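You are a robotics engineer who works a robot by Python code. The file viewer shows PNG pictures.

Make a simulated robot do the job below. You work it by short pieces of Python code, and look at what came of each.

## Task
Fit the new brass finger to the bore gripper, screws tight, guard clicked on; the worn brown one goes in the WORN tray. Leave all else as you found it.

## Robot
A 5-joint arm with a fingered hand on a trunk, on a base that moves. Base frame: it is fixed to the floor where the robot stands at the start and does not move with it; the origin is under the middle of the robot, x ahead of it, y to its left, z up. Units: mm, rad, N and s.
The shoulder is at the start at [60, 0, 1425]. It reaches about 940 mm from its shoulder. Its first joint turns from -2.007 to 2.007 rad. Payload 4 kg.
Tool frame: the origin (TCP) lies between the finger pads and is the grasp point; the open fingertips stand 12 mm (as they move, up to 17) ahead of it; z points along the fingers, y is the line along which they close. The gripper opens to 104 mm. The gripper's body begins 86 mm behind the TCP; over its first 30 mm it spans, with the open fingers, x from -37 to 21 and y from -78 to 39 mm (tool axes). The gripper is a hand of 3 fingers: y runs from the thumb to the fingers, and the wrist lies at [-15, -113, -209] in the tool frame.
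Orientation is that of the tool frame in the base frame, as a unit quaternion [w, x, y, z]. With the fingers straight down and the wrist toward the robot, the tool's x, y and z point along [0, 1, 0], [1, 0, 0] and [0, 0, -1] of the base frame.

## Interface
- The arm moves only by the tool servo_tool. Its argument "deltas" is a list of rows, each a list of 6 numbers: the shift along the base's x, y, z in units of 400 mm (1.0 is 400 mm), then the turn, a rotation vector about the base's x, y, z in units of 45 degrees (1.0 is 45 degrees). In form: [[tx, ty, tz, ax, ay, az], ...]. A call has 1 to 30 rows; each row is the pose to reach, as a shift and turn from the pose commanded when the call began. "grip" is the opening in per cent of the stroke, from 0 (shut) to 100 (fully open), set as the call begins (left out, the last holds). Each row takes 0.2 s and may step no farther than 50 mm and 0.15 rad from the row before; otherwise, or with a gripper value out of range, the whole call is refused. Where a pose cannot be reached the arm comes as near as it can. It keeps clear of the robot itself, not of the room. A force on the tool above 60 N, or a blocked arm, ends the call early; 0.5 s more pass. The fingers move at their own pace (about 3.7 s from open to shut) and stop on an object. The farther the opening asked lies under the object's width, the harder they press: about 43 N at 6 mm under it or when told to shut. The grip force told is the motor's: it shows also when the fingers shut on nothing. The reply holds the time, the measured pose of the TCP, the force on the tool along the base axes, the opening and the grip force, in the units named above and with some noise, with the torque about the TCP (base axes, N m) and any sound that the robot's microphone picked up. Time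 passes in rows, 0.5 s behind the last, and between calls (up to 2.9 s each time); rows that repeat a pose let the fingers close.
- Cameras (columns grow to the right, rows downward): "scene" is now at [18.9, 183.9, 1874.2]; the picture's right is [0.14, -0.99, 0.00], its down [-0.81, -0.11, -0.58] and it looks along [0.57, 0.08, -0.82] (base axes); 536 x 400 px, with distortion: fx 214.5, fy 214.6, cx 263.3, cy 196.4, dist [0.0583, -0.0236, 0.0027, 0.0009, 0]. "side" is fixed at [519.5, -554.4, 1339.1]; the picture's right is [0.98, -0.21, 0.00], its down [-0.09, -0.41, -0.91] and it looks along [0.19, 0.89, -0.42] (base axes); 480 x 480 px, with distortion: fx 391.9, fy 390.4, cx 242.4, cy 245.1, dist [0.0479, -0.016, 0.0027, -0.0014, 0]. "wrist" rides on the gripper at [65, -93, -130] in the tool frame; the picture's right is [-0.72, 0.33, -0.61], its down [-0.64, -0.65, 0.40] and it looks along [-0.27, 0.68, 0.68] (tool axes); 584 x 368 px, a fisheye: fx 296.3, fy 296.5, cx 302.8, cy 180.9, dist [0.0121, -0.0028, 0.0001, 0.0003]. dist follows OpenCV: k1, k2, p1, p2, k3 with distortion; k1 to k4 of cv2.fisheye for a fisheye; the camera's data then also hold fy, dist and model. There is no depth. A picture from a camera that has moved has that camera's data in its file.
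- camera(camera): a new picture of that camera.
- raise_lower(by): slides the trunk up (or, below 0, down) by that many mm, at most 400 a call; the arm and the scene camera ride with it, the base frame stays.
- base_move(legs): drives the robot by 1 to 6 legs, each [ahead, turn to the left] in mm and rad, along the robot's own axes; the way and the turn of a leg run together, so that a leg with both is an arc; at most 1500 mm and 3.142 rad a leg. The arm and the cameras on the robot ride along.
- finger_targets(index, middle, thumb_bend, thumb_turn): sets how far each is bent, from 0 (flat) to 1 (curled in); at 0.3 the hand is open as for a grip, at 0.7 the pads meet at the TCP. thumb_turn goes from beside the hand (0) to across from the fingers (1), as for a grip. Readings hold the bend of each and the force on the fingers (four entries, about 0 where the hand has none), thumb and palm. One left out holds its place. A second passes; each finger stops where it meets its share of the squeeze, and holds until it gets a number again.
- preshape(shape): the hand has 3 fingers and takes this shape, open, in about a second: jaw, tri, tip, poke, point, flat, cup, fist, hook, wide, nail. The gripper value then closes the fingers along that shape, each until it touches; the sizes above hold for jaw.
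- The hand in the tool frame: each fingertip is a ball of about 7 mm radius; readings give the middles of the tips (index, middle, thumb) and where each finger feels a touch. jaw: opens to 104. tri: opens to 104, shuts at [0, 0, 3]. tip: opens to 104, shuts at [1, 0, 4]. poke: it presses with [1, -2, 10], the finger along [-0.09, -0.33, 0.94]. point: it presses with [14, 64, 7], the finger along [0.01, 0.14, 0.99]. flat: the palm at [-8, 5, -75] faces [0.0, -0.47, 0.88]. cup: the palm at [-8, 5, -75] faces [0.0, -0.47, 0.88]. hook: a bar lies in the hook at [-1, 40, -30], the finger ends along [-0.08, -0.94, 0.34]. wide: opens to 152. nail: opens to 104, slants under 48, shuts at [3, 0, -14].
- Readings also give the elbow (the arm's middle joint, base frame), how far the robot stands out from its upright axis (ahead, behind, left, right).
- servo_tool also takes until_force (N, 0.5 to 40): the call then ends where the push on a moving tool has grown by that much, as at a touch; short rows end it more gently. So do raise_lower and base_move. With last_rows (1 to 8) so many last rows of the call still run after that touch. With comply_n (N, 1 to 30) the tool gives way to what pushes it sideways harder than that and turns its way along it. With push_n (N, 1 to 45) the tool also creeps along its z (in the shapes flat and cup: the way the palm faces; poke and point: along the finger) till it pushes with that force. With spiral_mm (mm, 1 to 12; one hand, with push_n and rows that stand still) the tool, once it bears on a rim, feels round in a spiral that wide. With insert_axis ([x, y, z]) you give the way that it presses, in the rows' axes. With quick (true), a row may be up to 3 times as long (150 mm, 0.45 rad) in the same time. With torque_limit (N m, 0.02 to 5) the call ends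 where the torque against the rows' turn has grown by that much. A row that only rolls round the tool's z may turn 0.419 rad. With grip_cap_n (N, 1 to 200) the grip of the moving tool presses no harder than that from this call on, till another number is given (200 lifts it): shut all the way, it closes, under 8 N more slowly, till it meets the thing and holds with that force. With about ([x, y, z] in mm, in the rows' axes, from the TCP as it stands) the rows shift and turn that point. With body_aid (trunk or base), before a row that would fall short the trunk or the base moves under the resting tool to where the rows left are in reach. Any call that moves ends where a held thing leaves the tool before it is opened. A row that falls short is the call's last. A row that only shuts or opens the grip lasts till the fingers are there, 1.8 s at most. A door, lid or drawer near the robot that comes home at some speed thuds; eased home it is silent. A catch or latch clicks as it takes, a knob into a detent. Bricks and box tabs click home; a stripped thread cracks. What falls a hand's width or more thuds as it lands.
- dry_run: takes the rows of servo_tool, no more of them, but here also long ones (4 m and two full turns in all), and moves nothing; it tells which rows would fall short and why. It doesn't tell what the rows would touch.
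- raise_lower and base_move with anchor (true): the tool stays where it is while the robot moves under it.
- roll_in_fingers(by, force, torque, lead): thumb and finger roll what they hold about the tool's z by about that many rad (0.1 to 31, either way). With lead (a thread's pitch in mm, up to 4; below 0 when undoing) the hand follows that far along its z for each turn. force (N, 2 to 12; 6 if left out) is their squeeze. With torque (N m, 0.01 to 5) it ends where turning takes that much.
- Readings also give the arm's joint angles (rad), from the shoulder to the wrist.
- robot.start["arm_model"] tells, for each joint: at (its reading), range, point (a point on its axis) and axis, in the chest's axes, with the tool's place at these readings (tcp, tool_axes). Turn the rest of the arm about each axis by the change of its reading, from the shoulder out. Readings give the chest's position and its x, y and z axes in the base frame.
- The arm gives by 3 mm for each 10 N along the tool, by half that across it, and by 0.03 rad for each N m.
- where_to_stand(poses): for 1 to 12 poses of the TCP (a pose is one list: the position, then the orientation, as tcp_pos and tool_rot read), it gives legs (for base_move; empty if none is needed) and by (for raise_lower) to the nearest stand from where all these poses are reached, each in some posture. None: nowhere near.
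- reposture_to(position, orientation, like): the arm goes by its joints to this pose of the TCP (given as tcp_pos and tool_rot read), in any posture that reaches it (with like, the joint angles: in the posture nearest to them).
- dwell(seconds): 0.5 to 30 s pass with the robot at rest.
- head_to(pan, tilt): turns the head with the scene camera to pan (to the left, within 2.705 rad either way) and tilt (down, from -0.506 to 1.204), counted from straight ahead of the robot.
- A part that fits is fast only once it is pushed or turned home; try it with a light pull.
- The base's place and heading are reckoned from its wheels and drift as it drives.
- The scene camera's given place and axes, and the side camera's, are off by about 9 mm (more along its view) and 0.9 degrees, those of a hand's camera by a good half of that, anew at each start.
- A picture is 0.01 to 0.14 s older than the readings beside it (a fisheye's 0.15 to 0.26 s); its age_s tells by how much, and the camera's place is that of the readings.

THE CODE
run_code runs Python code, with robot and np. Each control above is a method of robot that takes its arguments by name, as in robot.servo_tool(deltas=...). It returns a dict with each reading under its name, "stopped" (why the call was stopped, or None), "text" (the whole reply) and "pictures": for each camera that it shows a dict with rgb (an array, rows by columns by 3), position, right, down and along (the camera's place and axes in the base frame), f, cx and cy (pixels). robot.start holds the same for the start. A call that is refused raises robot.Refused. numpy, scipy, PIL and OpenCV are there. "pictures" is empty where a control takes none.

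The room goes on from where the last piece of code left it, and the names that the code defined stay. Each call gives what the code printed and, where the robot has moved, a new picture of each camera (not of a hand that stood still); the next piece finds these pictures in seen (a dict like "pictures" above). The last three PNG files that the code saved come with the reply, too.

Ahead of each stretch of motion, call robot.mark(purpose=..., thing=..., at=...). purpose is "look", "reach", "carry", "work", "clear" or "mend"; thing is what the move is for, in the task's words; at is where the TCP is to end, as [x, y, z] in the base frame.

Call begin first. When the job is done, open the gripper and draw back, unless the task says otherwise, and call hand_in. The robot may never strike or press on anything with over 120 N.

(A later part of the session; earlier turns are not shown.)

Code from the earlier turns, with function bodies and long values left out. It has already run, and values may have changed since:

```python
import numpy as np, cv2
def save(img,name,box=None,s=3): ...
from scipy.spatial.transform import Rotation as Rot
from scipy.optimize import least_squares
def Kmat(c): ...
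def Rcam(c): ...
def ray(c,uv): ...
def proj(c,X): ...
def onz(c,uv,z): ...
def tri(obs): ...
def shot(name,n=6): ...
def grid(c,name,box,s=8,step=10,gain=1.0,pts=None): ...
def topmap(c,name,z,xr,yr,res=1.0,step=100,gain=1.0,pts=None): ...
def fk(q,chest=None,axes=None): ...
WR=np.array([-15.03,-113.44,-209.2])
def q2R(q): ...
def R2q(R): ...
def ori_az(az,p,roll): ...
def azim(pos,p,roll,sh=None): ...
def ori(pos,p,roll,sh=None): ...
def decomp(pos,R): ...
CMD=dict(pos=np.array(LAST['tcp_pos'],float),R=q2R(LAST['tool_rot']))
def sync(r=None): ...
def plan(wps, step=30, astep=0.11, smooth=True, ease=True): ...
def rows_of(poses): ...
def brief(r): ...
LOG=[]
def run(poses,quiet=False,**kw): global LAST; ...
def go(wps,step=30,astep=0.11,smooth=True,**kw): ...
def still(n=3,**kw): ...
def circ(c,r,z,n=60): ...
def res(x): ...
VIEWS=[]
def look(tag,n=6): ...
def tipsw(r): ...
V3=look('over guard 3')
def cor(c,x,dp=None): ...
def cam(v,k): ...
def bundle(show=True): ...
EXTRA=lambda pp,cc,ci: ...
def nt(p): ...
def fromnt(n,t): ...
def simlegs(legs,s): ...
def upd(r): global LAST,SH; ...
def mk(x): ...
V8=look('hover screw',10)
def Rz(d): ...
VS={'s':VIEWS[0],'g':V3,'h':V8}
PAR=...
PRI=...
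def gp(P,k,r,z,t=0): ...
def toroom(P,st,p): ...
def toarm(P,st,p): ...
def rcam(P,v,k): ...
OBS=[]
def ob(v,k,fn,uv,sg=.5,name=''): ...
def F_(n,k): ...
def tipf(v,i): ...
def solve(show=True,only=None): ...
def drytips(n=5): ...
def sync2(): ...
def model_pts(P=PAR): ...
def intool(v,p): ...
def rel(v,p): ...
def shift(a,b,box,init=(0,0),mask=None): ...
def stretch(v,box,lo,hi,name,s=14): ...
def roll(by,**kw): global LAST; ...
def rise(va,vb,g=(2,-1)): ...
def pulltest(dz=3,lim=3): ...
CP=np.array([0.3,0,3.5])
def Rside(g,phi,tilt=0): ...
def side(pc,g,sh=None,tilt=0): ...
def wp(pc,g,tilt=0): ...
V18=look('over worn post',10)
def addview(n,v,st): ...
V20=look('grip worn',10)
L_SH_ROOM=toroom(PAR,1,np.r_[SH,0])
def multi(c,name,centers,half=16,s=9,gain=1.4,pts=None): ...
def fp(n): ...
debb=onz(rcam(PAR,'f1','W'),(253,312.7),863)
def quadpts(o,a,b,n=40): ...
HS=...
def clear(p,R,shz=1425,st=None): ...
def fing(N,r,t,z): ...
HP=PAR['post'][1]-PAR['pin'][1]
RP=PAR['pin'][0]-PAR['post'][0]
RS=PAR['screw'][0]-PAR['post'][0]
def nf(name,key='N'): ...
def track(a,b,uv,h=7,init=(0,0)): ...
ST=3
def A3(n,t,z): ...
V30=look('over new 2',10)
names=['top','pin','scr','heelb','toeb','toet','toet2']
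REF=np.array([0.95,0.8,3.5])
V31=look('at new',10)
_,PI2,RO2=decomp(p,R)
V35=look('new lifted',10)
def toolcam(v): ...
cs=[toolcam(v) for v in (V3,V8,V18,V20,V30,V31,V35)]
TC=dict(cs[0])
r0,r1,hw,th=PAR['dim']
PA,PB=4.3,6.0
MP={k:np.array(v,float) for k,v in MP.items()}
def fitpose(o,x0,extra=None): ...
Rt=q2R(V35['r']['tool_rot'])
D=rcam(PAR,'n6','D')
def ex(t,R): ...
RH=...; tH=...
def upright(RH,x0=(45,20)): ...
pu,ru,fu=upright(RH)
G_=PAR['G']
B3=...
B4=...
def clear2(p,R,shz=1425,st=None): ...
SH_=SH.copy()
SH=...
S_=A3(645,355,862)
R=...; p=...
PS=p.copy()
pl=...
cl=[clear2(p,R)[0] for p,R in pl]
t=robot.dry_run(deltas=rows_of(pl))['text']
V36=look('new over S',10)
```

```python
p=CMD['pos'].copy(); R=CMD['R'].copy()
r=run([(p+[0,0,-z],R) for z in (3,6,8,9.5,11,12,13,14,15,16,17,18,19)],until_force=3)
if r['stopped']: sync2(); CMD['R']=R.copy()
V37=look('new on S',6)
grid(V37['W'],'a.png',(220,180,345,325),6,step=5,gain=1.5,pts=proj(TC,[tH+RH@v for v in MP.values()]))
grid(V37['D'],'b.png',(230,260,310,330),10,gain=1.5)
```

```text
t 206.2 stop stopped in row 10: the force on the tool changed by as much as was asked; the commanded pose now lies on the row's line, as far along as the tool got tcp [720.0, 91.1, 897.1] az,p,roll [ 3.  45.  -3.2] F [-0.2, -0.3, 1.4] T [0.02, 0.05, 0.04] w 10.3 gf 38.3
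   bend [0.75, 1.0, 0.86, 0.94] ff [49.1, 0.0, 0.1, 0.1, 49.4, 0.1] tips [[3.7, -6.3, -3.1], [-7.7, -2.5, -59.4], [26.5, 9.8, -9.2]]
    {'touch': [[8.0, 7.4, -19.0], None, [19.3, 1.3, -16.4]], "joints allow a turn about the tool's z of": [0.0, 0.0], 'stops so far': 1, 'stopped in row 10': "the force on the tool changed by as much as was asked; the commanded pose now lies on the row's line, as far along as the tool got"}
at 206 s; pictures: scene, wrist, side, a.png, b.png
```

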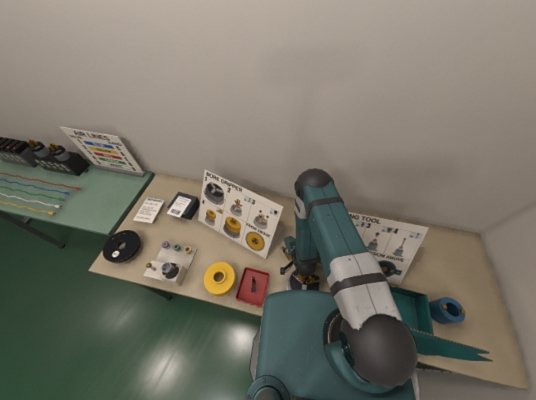

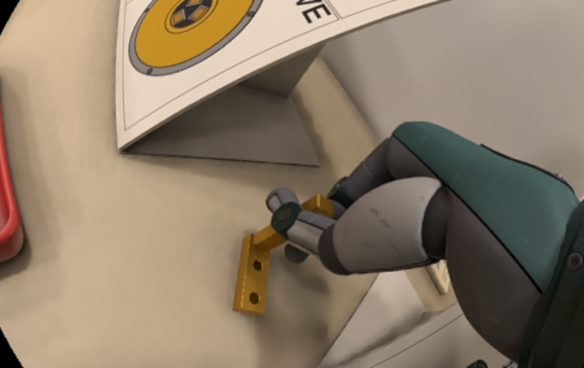

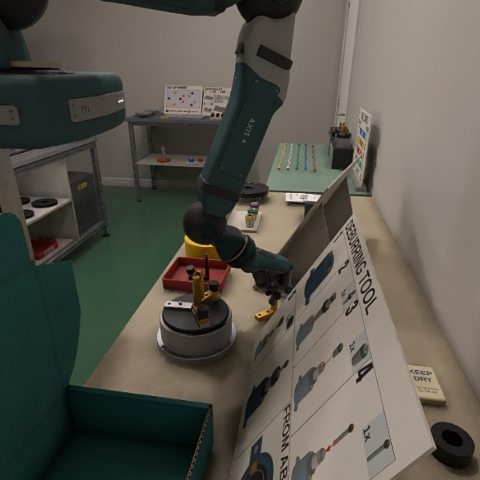

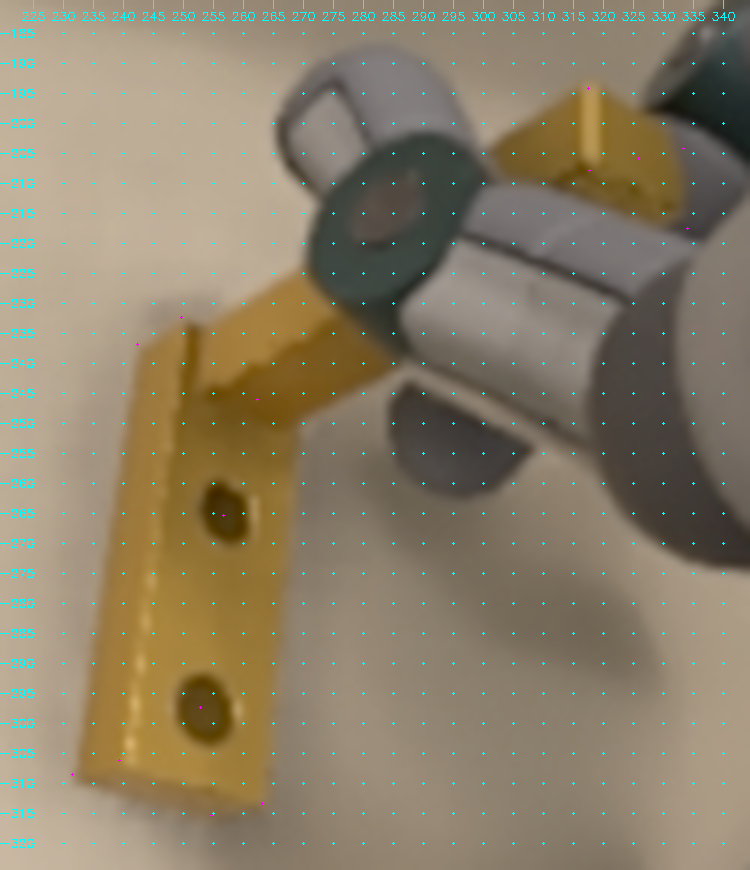

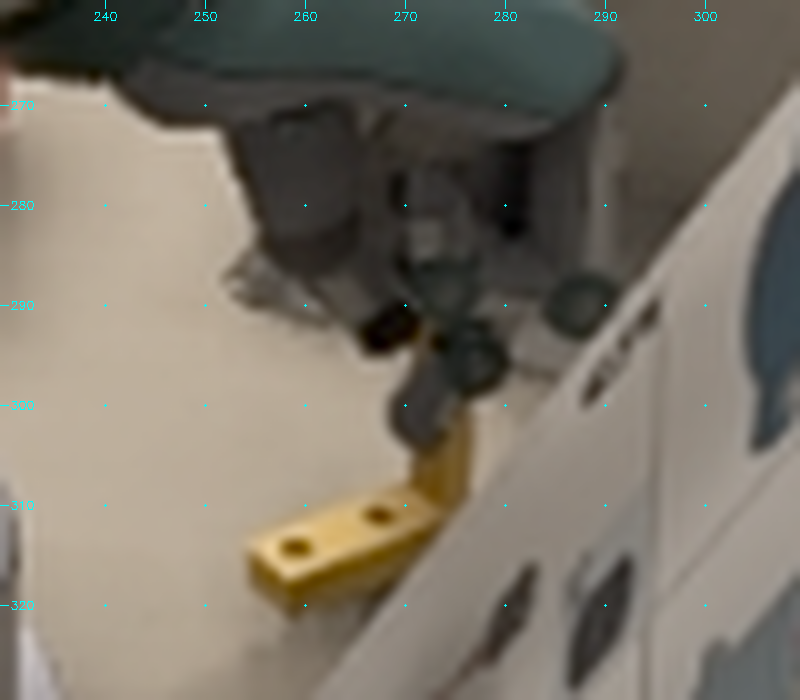

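```python
robot.mark(purpose='mend',thing='new brass finger',at=[float(v) for v in CMD['pos']])
r=robot.finger_targets(index=0.52,thumb_bend=0.65,thumb_turn=0.35); LAST=r; LOG.append(r); brief(r)
V38=look('released on S',10); addview('s2',V38,3)
grid(V38['W'],'a.png',(200,150,360,335),6,step=5,gain=1.5)
grid(V38['D'],'b.png',(230,260,310,330),10,gain=1.5)
```

```text
t 207.5 stop None tcp [720.1, 91.1, 897.0] az,p,roll [ 3.  44.9 -3.2] F [-0.1, -0.1, 1.0] T [0.01, -0.05, 0.02] w 62.5 gf 0.1
   bend [0.52, 1.0, 0.44, 0.52] ff [0.0, 0.0, 0.0, 0.1, 0.0, 0.0] tips [[4.9, 30.0, 4.1], [-7.7, -2.5, -59.4], [66.8, -12.0, -16.2]]
    {'mean force': [0.05, -0.39, 0.42], 'stops so far': 1}
at 207 s; pictures: scene, wrist, side, a.png, b.png
```

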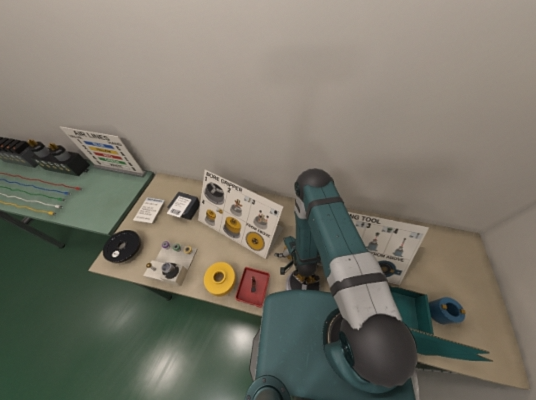

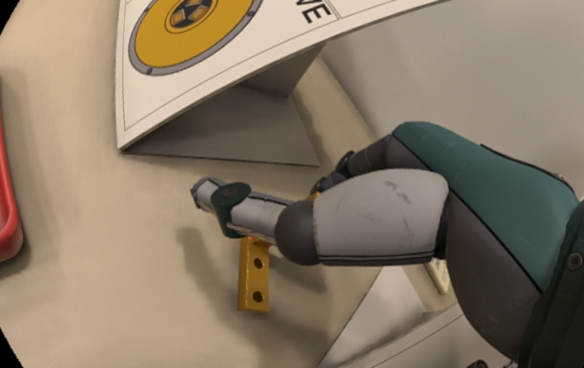

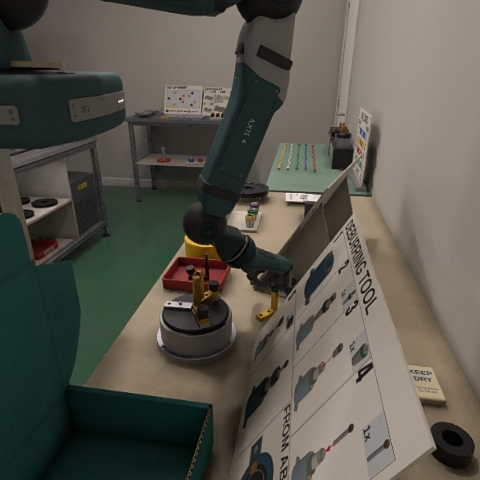

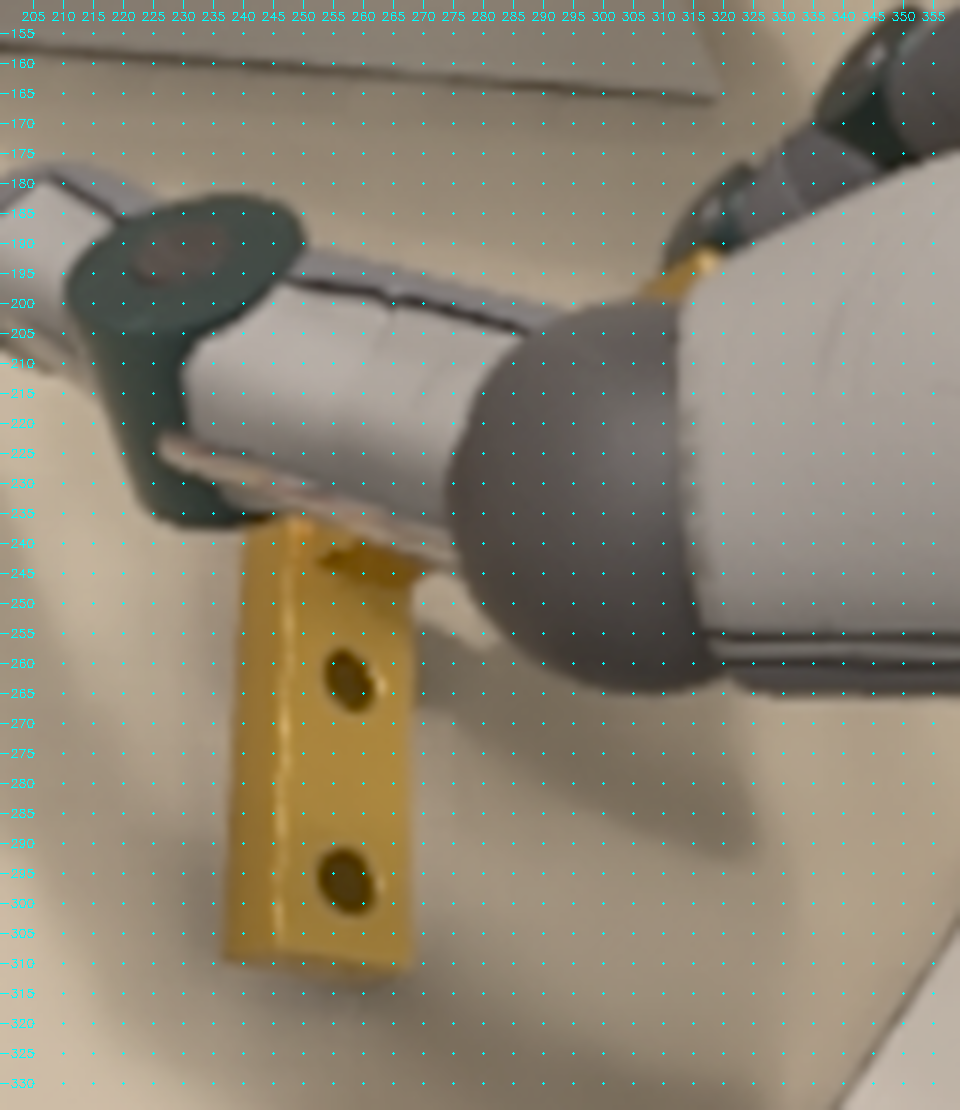

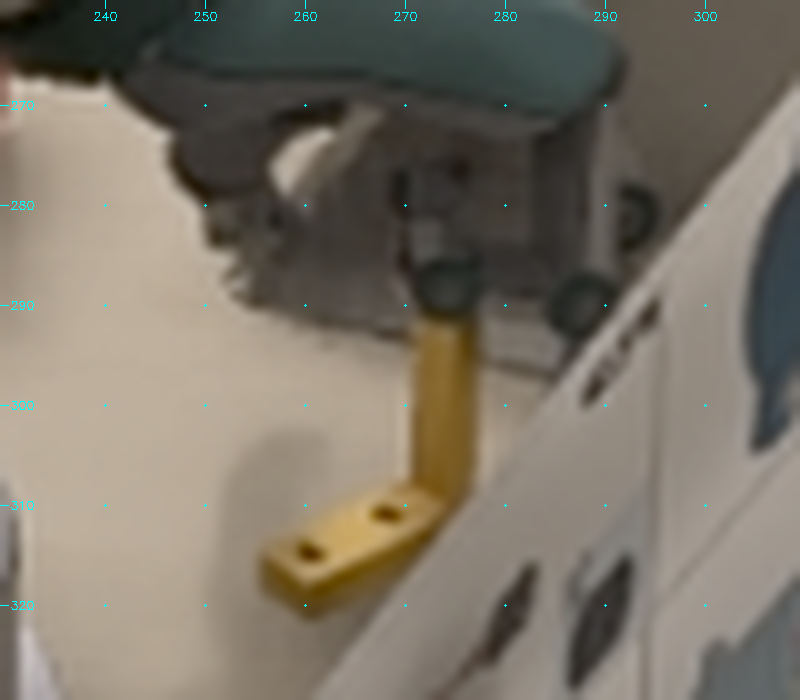

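```python
D=rcam(PAR,'s2','D'); h1,h2=onz(D,(268.2,310.9),871),onz(D,(260.6,314.7),871); fd=np.degrees(np.arctan2(*(h2-h1)[1::-1])); print(h1,h2,fd)
PAR['N2']=np.r_[(h1-(h2-h1)*.75)[:2],928.5,fd]; PRI['N2']=(PAR['N2'].copy(),[30,30,2,30]); PRI['dvs2']=(0,[2.5,2.5,1.3])
for n,uv,sg in [('pin',(258,262.9),.5),('scr',(257.4,296.4),.5),('toeb',(236.6,309.8),.7),('toet',(245.8,307.3),.8),('toet2',(268,310.7),.8)]: ob('s2','W',nf(n,'N2'),uv,sg,'N'+n)
ob('s2','D',nf('pin','N2'),(268.2,310.9),.4,'Npin'); ob('s2','D',nf('scr','N2'),(260.6,314.7),.4,'Nscr')
s=solve(show=False,only=['N2','dvs2']); print(PAR['N2'],nt(PAR['N2'][:3]),PAR['dvs2'])
N2=toarm(PAR,3,PAR['N2'][:3]); G2=PAR['N2'][3]+90-PAR['st3'][2]
SH_=SH.copy()
for t_ in (450,480,510,540):
    SH=A3(175,t_,0)[:2]; p,R,phi=side(N2-[0,0,28.5],G2); print(t_,phi,decomp(p,R)[0]+20,clear2(p,R))
SH=SH_
p=CMD['pos'].copy()
pl=plan([(p+[0,0,60],pu,ru),(A3(625,335,1070),90,0)],step=25,astep=.12)
cl=[clear2(p,R)[0] for p,R in pl]; print([min(v for v in c.values()) for c in cl]); t=robot.dry_run(deltas=rows_of(pl))['text']; print(t[:200])
print(nt(toroom(PAR,3,LAST['chest position'])),np.degrees(LAST['robot x, y, heading'][2])+PAR['st3'][2]+20)
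```

```text
[717.79 107.07 871.  ] [698.97  96.93 871.  ] -151.66082998973292
[ 730.73  113.35  928.96 -151.68] [647.89 356.44 928.96] [ 2.29 -0.83 -0.29]
450 22.052162942339606 -15.53808623442987 ({'bore': (53, 'thumb'), 'deb': (32, 'knuckles'), 'wall': (293, 'pip'), 'grip': (43, 'palm')}, 474)
480 18.9322097502803 -18.72799305709765 ({'bore': (51, 'thumb'), 'deb': (34, 'knuckles'), 'wall': (292, 'pip'), 'grip': (50, 'palm')}, 480)
510 16.116902135279506 -21.799998316594248 ({'bore': (49, 'thumb'), 'deb': (35, 'knuckles'), 'wall': (291, 'pip'), 'grip': (55, 'palm')}, 488)
540 13.556325480915287 -24.744523759092935 ({'bore': (47, 'thumb'), 'deb': (37, 'knuckles'), 'wall': (290, 'pip'), 'grip': (60, 'palm')}, 497)
[(32, 'hub2'), (42, 'knuckles'), (40, 'knuckles'), (37, 'knuckles'), (34, 'knuckles'), (32, 'knuckles'), (31, 'knuckles'), (30, 'knuckles'), (31, 'knuckles'), (31, 'knuckles')]
every row is in reach
fingertips at the last pose, as now bent (base frame): [[718.0, 98.0, 1049.0], [731.0, 85.0, 1118.0], [694.0, 159.0, 1091.0]]
[ 242.5   174.89 1425.2 ] 5.453603085562003
at 207 s; pictures: scene, wrist, side
```

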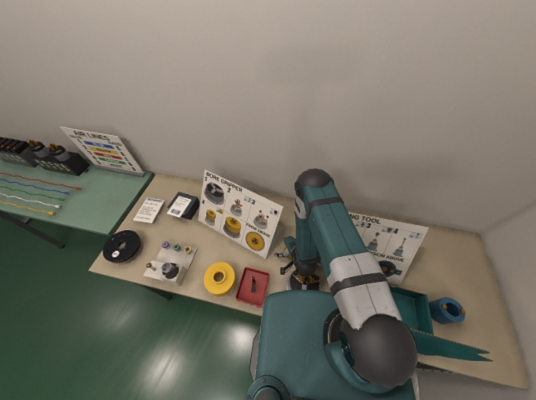

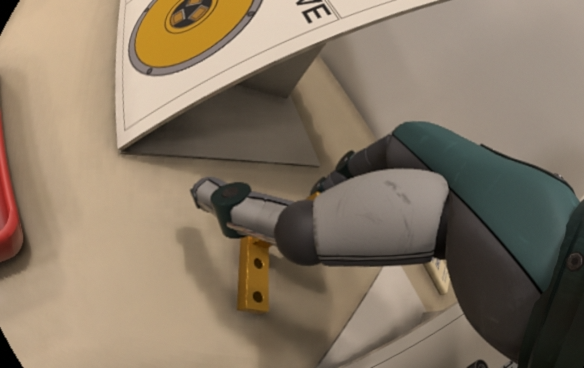

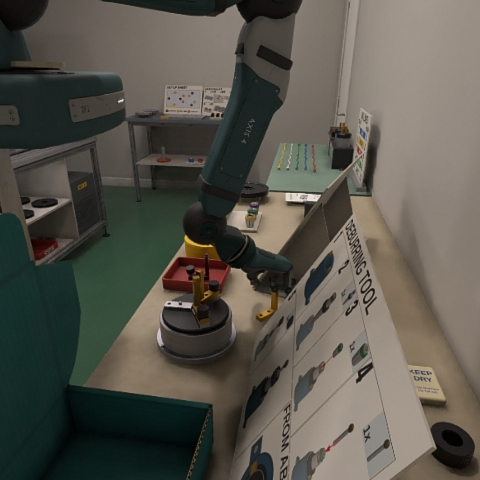

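```python
robot.mark(purpose='mend',thing='new brass finger',at=[float(N2[0]),float(N2[1]),904])
r=run(pl[:3],quiet=True)
r=run(pl[3:],grip=28,grip_cap_n=20)
print(r['shape'])
r=robot.base_move(legs=[[-90,0],[0,1.42],[245,0]],anchor=True); upd(r); print(r['text']); print(nt(toroom(PAR,3,np.r_[SH,0])))
V39=look('halfway',8)
```

```text
t 210.4 stop None tcp [695.5, 91.9, 1070.7] az,p,roll [ 3.  90.   0.1] F [-1.0, 0.2, -0.4] T [0.03, -0.01, 0.02] w 27.4 gf 0.0
   bend [0.67, 0.94, 0.59, 1.0] ff [0.0, 0.0, 0.1, 0.0, 0.0, 0.1] tips [[1.7, 13.3, 1.8], [-9.1, -3.2, -49.2], [0.2, -18.2, 1.2]]
    {"joints allow a turn about the tool's z of": [0.0, 0.0], 'stops so far': 1}
tip
time_s: 230.0
tcp_pos: [693.3, 64.8, 1070.1]
tool_rot: [-0.225, 0.669, 0.672, -0.225]
wrist_force: [0.4, 0.6, -0.3]
torque: [0.02, 0.02, -0.02]
width: 27.7
grip_force: 0.0
shape: tip
bend: [0.59, 0.93, 0.59, 1.0]
finger forces: [0.0, 0.1, 0.0, 0.0, 0.0, 0.0]
fingertips: [[-0.1, 20.8, 3.5], [-8.8, -4.1, -46.3], [0.1, -21.7, 2.3]]
joint angles: [1.831, 0.988, 0.0, 1.571, 0.0, 0.586, -0.668]
elbow: [548.9, 191.9, 1579.8]
trunk travel left (down, up): [-938.0, 52.0]
robot x, y, heading: [287.2, 321.3, 1.165]
stands out: [286.0, 286.0, 326.0, 567.0]
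chest position: [287.6, 321.4, 1424.9]
chest axes: [[0.3922, 0.9199, 0.0002], [-0.9199, 0.3922, 0.0001], [0.0, -0.0002, 1.0]]
head pan, tilt: [0.138, 0.956]
stops so far: 1
[164.24 467.64   0.  ]
at 230 s; pictures: scene, wrist, side
```

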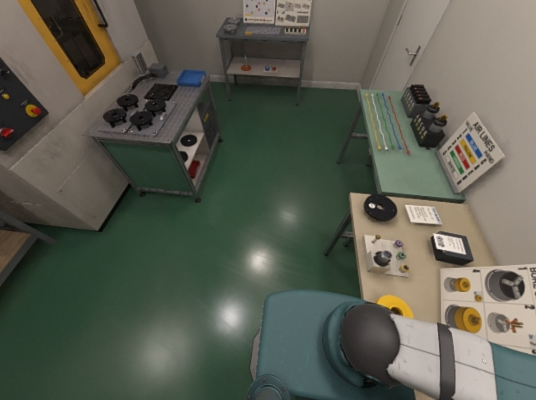

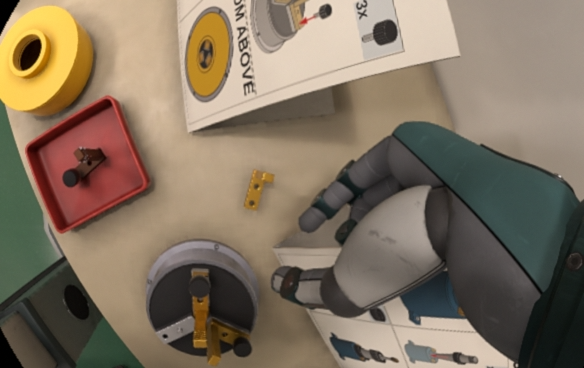

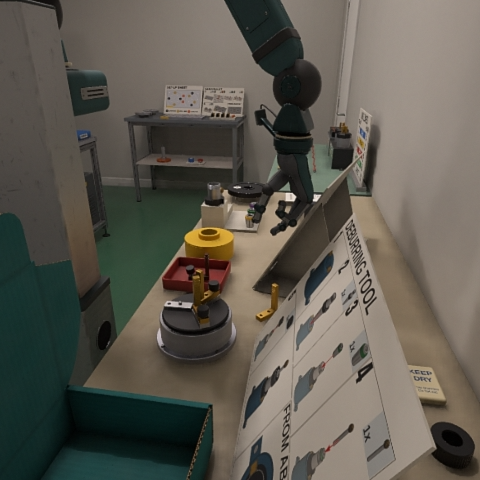

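```python
PAR['st4']=np.array([8,28,3.]); PRI['st4']=(0,[40,40,4]); addview('m1',V39,4); ST=4
def landmarks(): return dict(cardt=fp('cardt'),cardc=fp('cardc'),scr1=F_('screw',1),scr2=F_('screw',2),wscr=fp('wscr'),Npin=nf('pin','N2'),Nscr=nf('scr','N2'),Ntop=nf('top','N2'))
guess=dict(cardt=(458,55),cardc=(188,132),scr1=(200,286),scr2=(242,348),wscr=(70,178),Npin=(256,188),Nscr=(252,202),Ntop=(269,177))
multi(V39['W'],'a.png',list(guess.values()),half=15,s=9,gain=1.6)
```

```text
at 230 s; pictures: a.png
```

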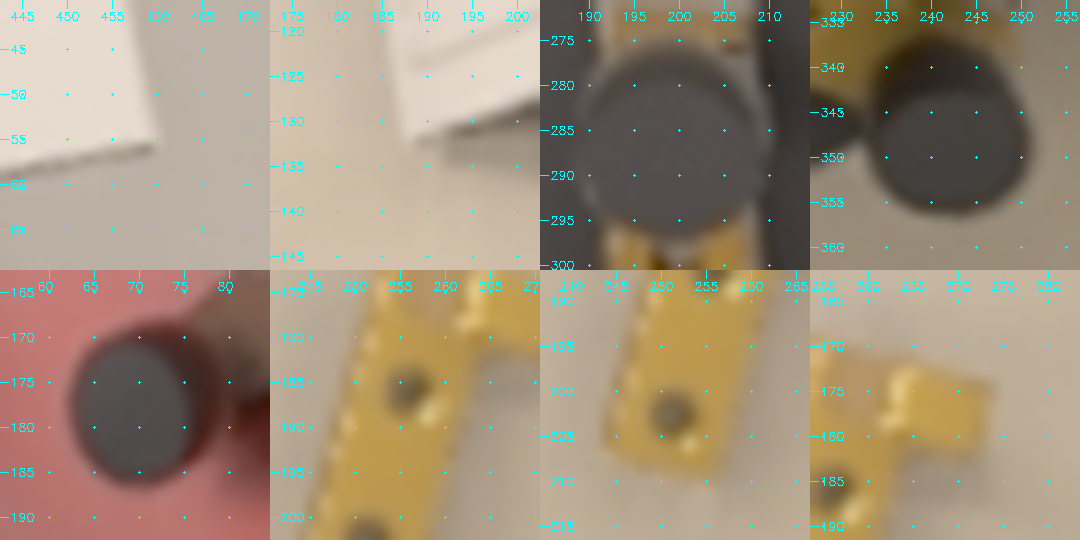

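```python
LM=landmarks()
for n,uv,sg in [('cardt',(460,55.3),1.5),('cardc',(187.6,132.4),1),('scr1',(199.5,288),.7),('scr2',(242.2,349.5),.7),('wscr',(69,178.4),1),('Npin',(256,186.2),.5),('Nscr',(251.5,202.9),.5),('Ntop',(268.3,177.3),.5)]: ob('m1','W',LM[n],uv,sg,n)
def resid(v):
    for v_,k,fn,uv,sg,name in OBS:
        if v_==v: print(name,k,proj(rcam(PAR,v,k),fn(PAR))-uv,end='; ')
    print()
s=solve(show=False,only=['N2','dvs2','st4','dvm1']); print(PAR['N2'],PAR['st4'],PAR['dvm1']); resid('m1')
print('shoulder',nt(toroom(PAR,4,np.r_[SH,0])))
N2=toarm(PAR,4,PAR['N2'][:3]); G2=PAR['N2'][3]+90-PAR['st4'][2]; print(N2,G2,side(N2,G2)[2])
sync2()
pl=plan([wp(N2+[0,0,55],G2),wp(N2+[0,0,18],G2)],step=20,astep=.12)
cl=[clear2(p,R)[0] for p,R in pl]; print([min(v for v in c.values()) for c in cl]); t=robot.dry_run(deltas=rows_of(pl))['text']; print(t[:200])
assert min(v[0] for c in cl for v in c.values())>=12 and t.startswith('every')
robot.mark(purpose='reach',thing='new brass finger',at=[float(N2[0]),float(N2[1]),904])
r=run(pl+pl[-1:])
V40=look('over new 3',10); addview('m2',V40,4); PRI['dvm2']=(0,[2.5,2.5,1.3])
W=rcam(PAR,'m2','W'); pts=proj(W,[nf(n,'N2')(PAR) for n in names]); print(pts)
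grid(W,'a.png',(225,205,330,330),8,step=5,gain=1.5,pts=pts)
D=rcam(PAR,'m2','D')
grid(D,'b.png',(235,240,305,330),10,step=5,gain=1.5,pts=proj(D,toroom(PAR,4,tipsw(r))))
```

```text
[ 730.8   114.01  928.51 -152.11] [ 7.72 24.06  3.01] [ 0.01  0.02 -0.01]
cardt W [-2.42 -1.15]; cardc W [ 0.75 -0.22]; scr1 W [-0.14  0.59]; scr2 W [-0.25  0.6 ]; wscr W [ 1.04 -0.43]; Npin W [0.35 0.35]; Nscr W [ 0.36 -0.12]; Ntop W [-0.36 -0.2 ]; 
shoulder [152.21 467.14   0.  ]
[724.22  81.62 928.51] -65.11754938117222 21.392816861878742
[(35, 'knuckles'), (37, 'knuckles'), (40, 'knuckles'), (43, 'knuckles'), (47, 'knuckles'), (51, 'knuckles'), (55, 'knuckles'), (59, 'knuckles'), (58, 'pip'), (56, 'pip'), (54, 'pip'), (52, 'pip'), (50, 'pip'), (46, 'pip'), (45, 'pip')]
every row is in reach
fingertips at the last pose, as now bent (base frame): [[733.0, 63.0, 946.0], [698.0, 74.0, 990.0], [715.0, 101.0, 947.0]]
t 233.3 stop None tcp [724.0, 81.4, 950.7] az,p,roll [-39.2  48.1  33.3] F [0.4, 0.4, -0.9] T [0.01, -0.01, -0.01] w 27.7 gf 0.0
   bend [0.58, 0.93, 0.59, 1.0] ff [0.0, 0.1, 0.0, 0.0, 0.0, 0.1] tips [[-0.1, 20.8, 3.5], [-8.8, -4.1, -46.3], [0.1, -21.7, 2.3]]
    {"joints allow a turn about the tool's z of": [0.0, 0.0], 'stops so far': 1}
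[[289.55 258.82]
 [287.74 294.58]
 [310.55 304.85]
 [259.73 295.52]
 [312.36 319.39]
 [315.87 317.14]
 [321.81 300.01]]
at 233 s; pictures: scene, wrist, side, a.png, b.png
```

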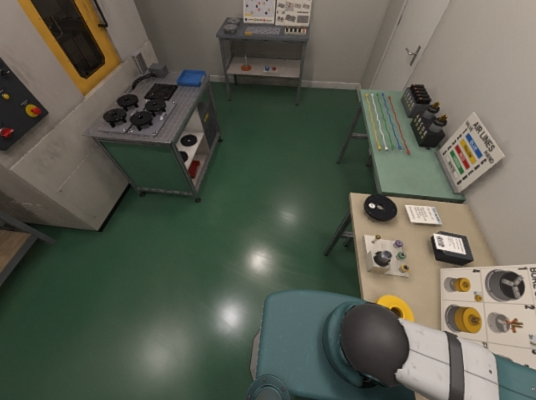

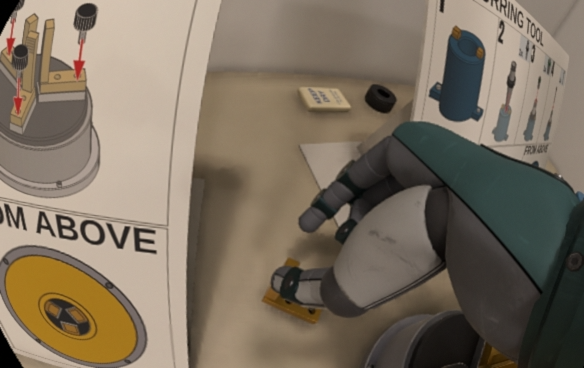

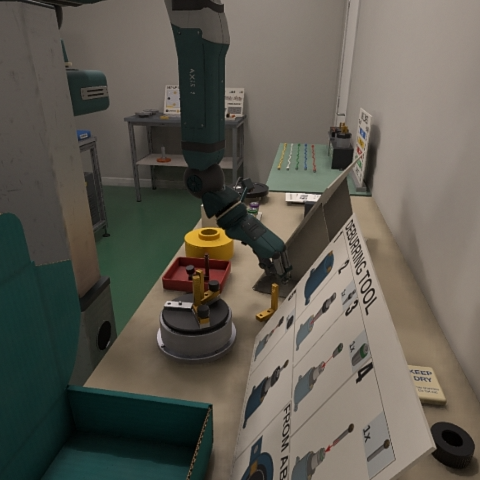

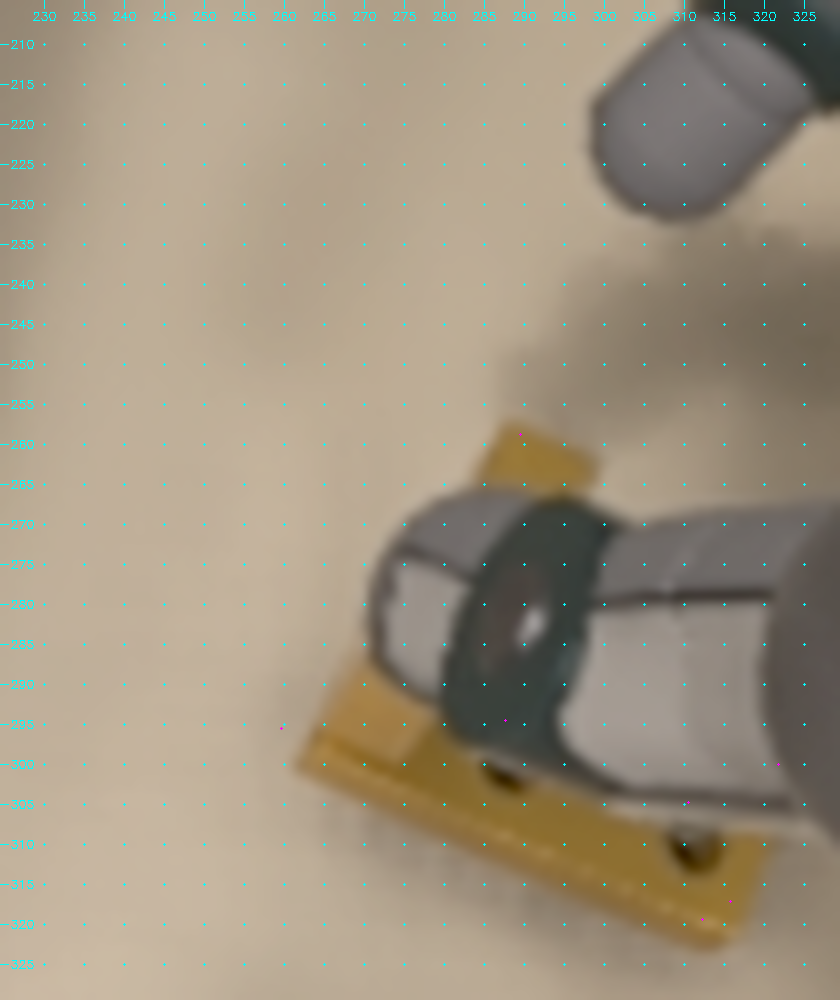

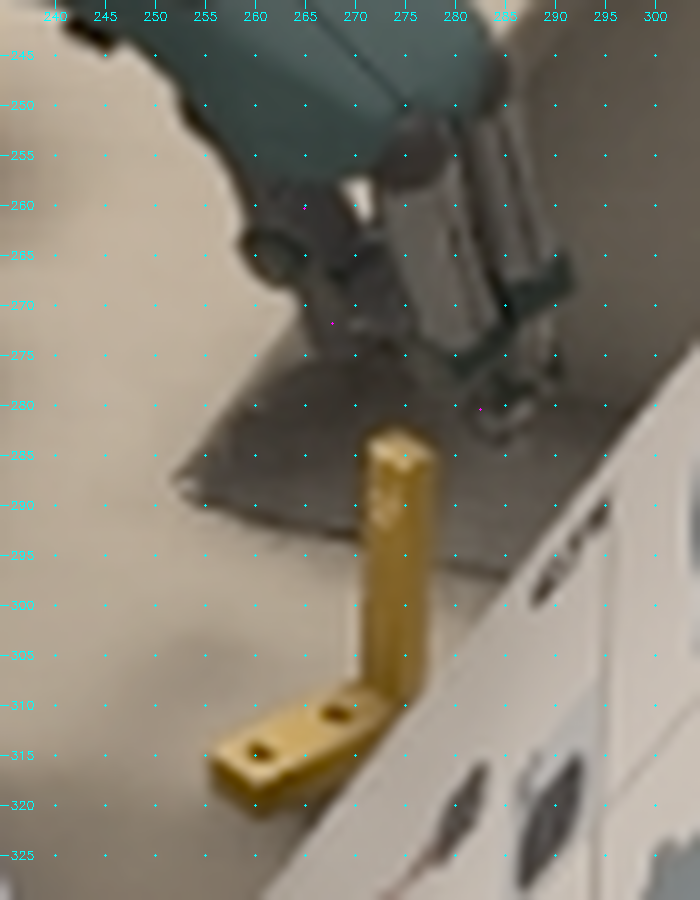

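```python
def mf(name,key): return lambda P:fing(P[key],*MP[name])
for n,uv,sg in [('scr',(311.2,309.8),.7),('heelb',(261,300.3),.6),('toeb',(313.5,324),.8),('t01',(288,256.6),.7),('t11',(299.7,262),.7)]: ob('m2','W',mf(n,'N2'),uv,sg,'N'+n)
ob('m2','D',mf('top','N2'),(274.4,284.3),.4,'Ntop'); ob('m2','D',tipf('m2',0),(284,280),.7,'tip0'); ob('m2','D',tipf('m2',2),(268.6,271.7),.8,'tip2')
PRI['dvm2']=([0,0,-1.1],[3,3,.7])
s=solve(show=False,only=['N2','dvs2','dvm2']); print(PAR['N2'],PAR['dvm2']); resid('m2')
d=rel('m2',PAR['N2'][:3])+[0,0,-28.5]-CMD['R']@REF; print(d,CMD['pos'])
pc=CMD['pos']+CMD['R']@CP+d; G2=PAR['N2'][3]+90-PAR['st4'][2]
pl=plan([wp(pc+[0,0,37],G2),wp(pc,G2)],step=6,smooth=False)
r=run(pl+pl[-1:],until_force=3,grip=22)
V41=look('at new 3',10); addview('m3',V41,4)
ref_pts=[(313.5,224),(272,278.2),(333,302.3),(309.3,213),(324.3,219),(318.8,236),(303.5,229.8)]
grid(V41['W'],'a.png',(255,195,345,315),9,step=5,gain=1.5,pts=ref_pts)
grid(V20['W'],'b.png',(255,195,345,315),9,step=5,gain=1.8,pts=ref_pts)
grid(V41['D'],'c.png',(235,260,305,330),10,step=5,gain=1.5)
```

```text
[ 730.61  114.26  928.34 -151.78] [ 3.62 -2.03  0.53]
Nscr W [0.45 0.1 ]; Nheelb W [-0.41  0.59]; Ntoeb W [0.01 0.29]; Nt01 W [-0.07 -1.4 ]; Nt11 W [ 0.11 -1.17]; Ntop D [-0.06  0.32]; tip0 D [0.72 0.18]; tip2 D [1.19 0.08]; 
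[ -5.87   2.33 -48.48] [722.81  80.97 949.66]
t 236.1 stop None tcp [716.5, 84.8, 900.7] az,p,roll [-39.4  48.3  32.3] F [-0.1, 1.0, 0.4] T [-0.03, 0.02, 0.03] w 23.5 gf 0.0
   bend [0.61, 0.93, 0.62, 1.0] ff [0.1, 0.0, 0.0, 0.0, 0.0, 0.0] tips [[0.3, 18.1, 3.7], [-8.8, -4.1, -46.3], [-0.6, -18.2, 3.8]]
    {"joints allow a turn about the tool's z of": [0.0, 0.0], 'stops so far': 1}
at 236 s; pictures: scene, wrist, side, a.png, b.png, c.png
```

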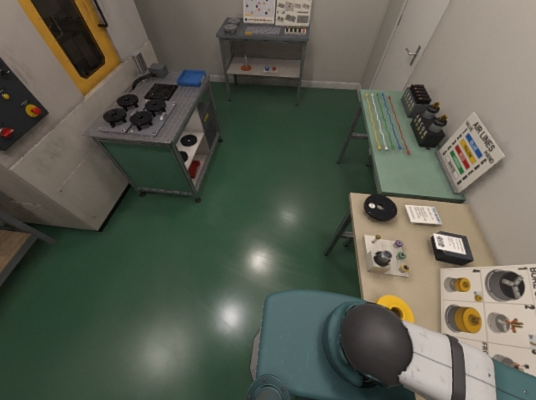

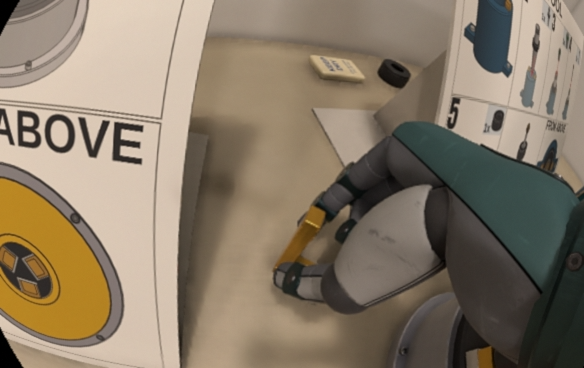

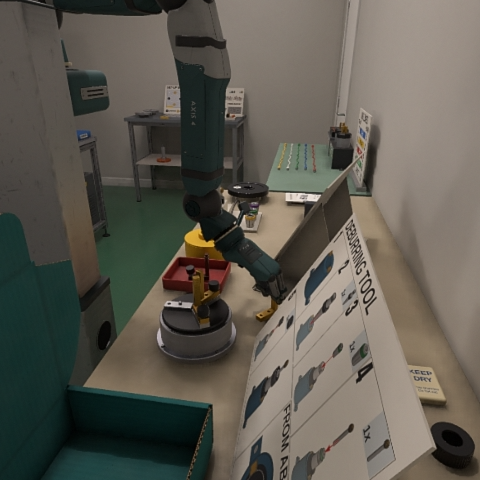

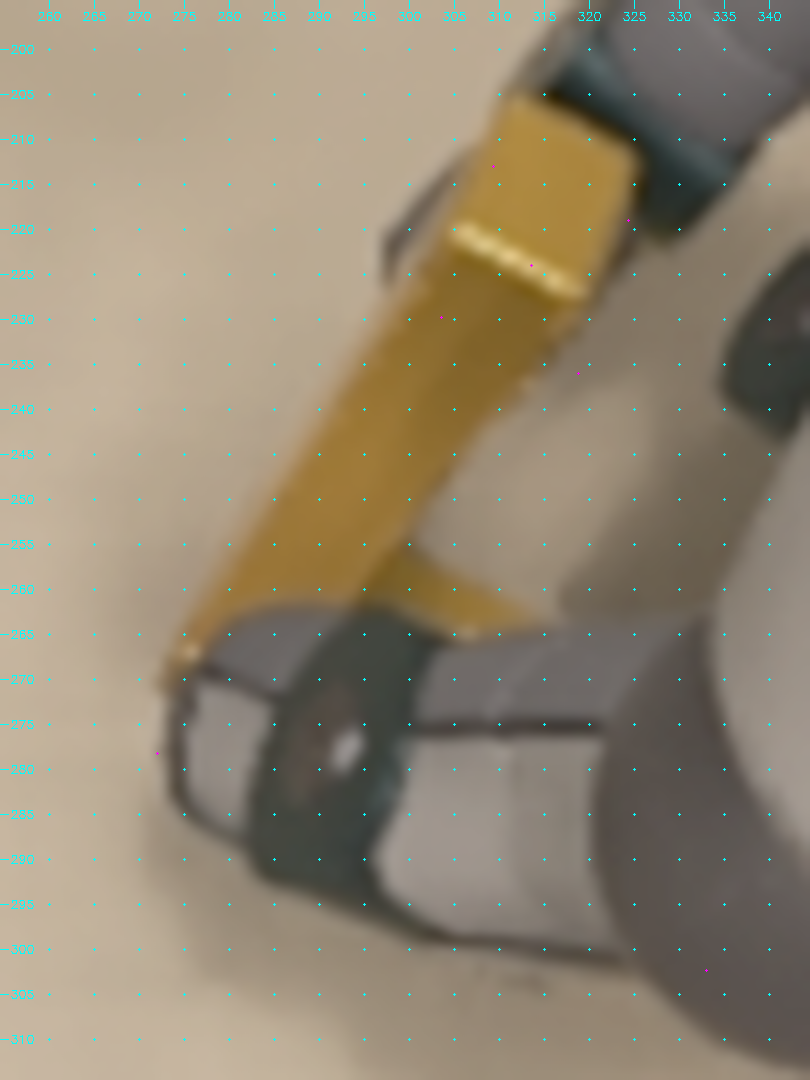

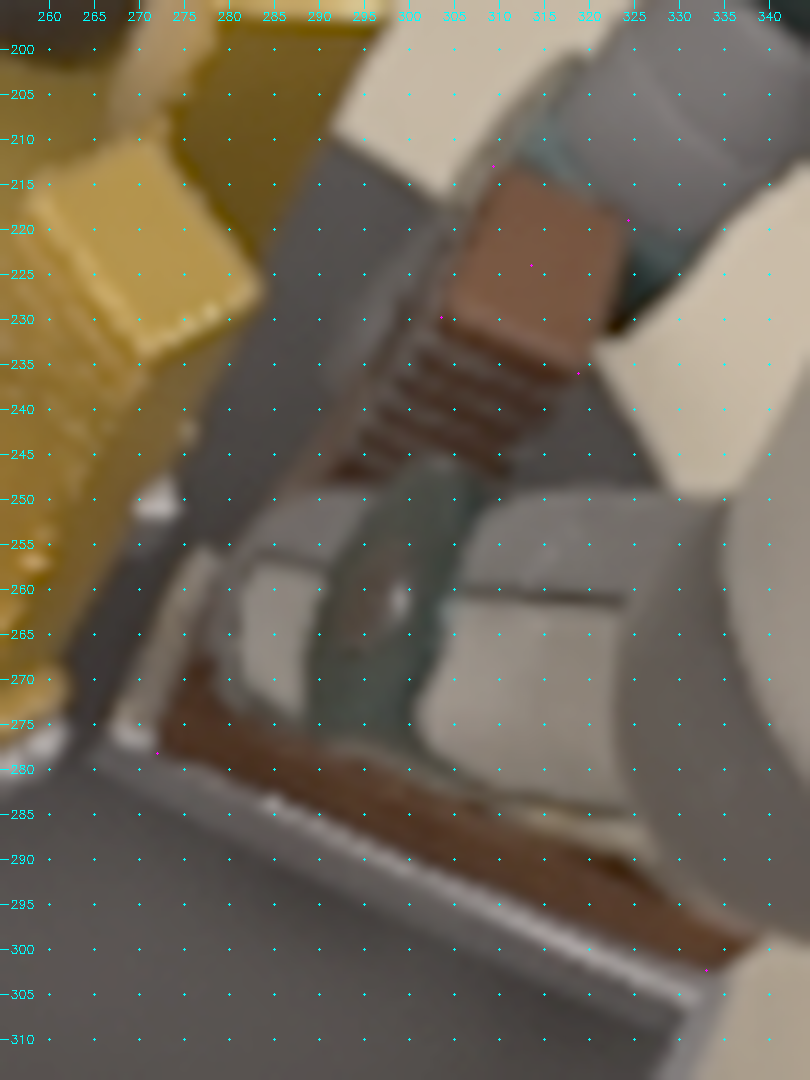

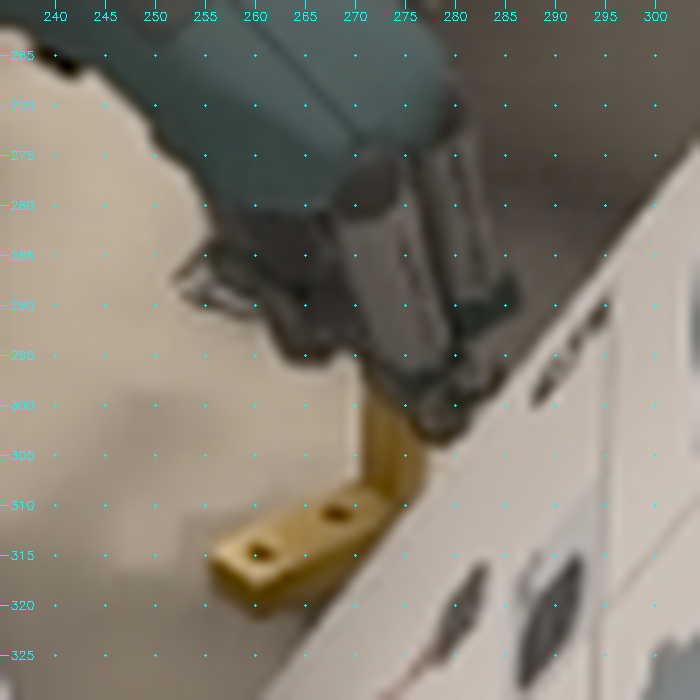

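```python
for n,uv,sg in [('top',(315,216.3),.5),('heelb',(272,271),1)]: ob('m3','W',mf(n,'N2'),uv,sg,'N'+n)
ob('m3','D',tipf('m3',0),(278.3,300.2),.7,'tip0')
for zp in ([0,1.5],[-1.1,.3],[1,.3]):
    PRI['dvm3']=([0,0,zp[0]],[4,4,zp[1]]); s=solve(show=False,only=['dvm3']); print(PAR['dvm3']); resid('m3')
    d=rel('m3',PAR['N2'][:3])+[0,0,-28.5]-CMD['R']@REF; print('d',d,'in closing frame',d@Rz(G2))
for v in ('m1','m2','m3','n3','n4','n5','w2','w3','s2'):
    r_=VS[v]['r']; t,T,_,_=fk(r_['joint angles']); A=np.array(r_['chest axes'])
    print(v,'fit-read',PAR['dv'+v],'cmd-read',VS[v]['cmd'][0]-r_['tcp_pos'],'fk-read',t@A+r_['chest position']-r_['tcp_pos'],'cam in tool',toolcam(VS[v])['position'])
```

```text
[ 3.64 -0.34  0.34]
Ntop W [ 0.01 -0.04]; Nheelb W [-0.08  0.06]; tip0 D [0.01 0.04]; 
d [ 1.63 -2.76  1.73] in closing frame [3.19 0.3  1.73]
[ 3.9  -1.25 -1.  ]
Ntop W [ 0.1  -0.18]; Nheelb W [-0.36  0.4 ]; tip0 D [0.26 0.81]; 
d [ 1.37 -1.84  3.07] in closing frame [2.25 0.46 3.07]
[3.52 0.08 0.96]
Ntop W [-0.04  0.03]; Nheelb W [ 0.05 -0.09]; tip0 D [-0.1  -0.33]; 
d [ 1.76 -3.18  1.11] in closing frame [3.63 0.23 1.11]
m1 fit-read [ 0.01  0.02 -0.01] cmd-read [0. 0. 0.] fk-read [-0.3   0.72 -0.48] cam in tool [  69.36  -88.84 -133.72]
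m2 fit-read [ 3.62 -2.03  0.53] cmd-read [-1.19 -0.43 -1.04] fk-read [-0.28  0.14 -0.58] cam in tool [  68.2   -92.04 -131.21]
m3 fit-read [3.52 0.08 0.96] cmd-read [ 0.47 -1.5   0.49] fk-read [ 0.47 -1.64  0.34] cam in tool [  69.32  -90.63 -132.06]
n3 fit-read [ 2.65  1.99 -0.13] cmd-read [ 2.17  0.64 -0.84] fk-read [ 0.38 -0.52 -0.28] cam in tool [  68.83  -88.15 -131.57]
n4 fit-read [ 2.65  1.99 -0.13] cmd-read [ 0.   -0.61 -0.99] fk-read [-0.66 -0.48  0.35] cam in tool [  68.27  -90.42 -132.21]
n5 fit-read [0. 0. 0.] cmd-read [ 0.16  0.72 -0.7 ] fk-read [-1.08  0.61 -0.47] cam in tool [  69.92  -90.37 -131.25]
w2 fit-read [ 0.28 -0.25  0.2 ] cmd-read [ 0.46 -1.71  1.47] fk-read [-0.93 -0.77  2.34] cam in tool [  69.01  -91.47 -131.94]
w3 fit-read [-0. -0. -0.] cmd-read [ 0.16 -1.31  1.87] fk-read [-1.17 -0.62  1.99] cam in tool [  68.94  -91.56 -131.86]
s2 fit-read [ 1.93  0.29 -0.56] cmd-read [ 0.48 -1.15 -0.72] fk-read [-0.94 -1.18 -1.41] cam in tool [  67.39  -89.65 -131.33]
at 236 s; pictures: none, as the robot has not moved
```

```python
cs=[toolcam(v) for v in VIEWS[3:]]
for a in('position','right','down','along'): TC[a]=np.median([c[a] for c in cs],0)
print(TC['position'])
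def intool(v,p):
    c=rcam(PAR,v,'W'); return TC['position']+((np.array(p)-c['position'])@Rcam(c))@Rcam(TC).T
def rel(v,p): return intool(v,p)@VS[v]['cmd'][1].T
print('ref',intool('w2',gp(PAR,0,PAR['post'][0],971)),'screw ref',intool('k',gp(PAR,0,*PAR['screw'])))
pc=pc+Rz(G2)@[2.2,0.1,1.8]
pl=plan([wp(pc,G2)]); r=run(pl*2,quiet=True)
r=still(6,grip=0,grip_cap_n=20)
V42=look('regripped',10); addview('m4',V42,4)
grid(V42['W'],'a.png',(255,195,345,315),9,step=5,gain=1.5,pts=ref_pts)
```

```text
[  69.1   -90.38 -131.96]
ref [0.99 1.74 3.52] screw ref [ 0.93  0.22 -3.83]
t 238.9 stop None tcp [718.1, 83.1, 902.3] az,p,roll [-39.3  48.4  32.3] F [0.0, 0.3, -0.1] T [0.02, 0.03, -0.01] w 7.6 gf 20.6
   bend [0.67, 1.0, 0.68, 1.0] ff [18.3, 0.0, 0.0, 0.0, 18.4, 0.0] tips [[1.2, 9.1, 3.4], [-9.1, -3.2, -57.7], [0.1, -10.1, 2.9]]
    {'mean force': [0.01, -0.21, -0.02], 'touch': [[1.2, 5.6, 4.4], None, [0.0, -6.1, 2.7]], "joints allow a turn about the tool's z of": [0.0, 0.0], 'stops so far': 1}
at 239 s; pictures: scene, wrist, side, a.png
```

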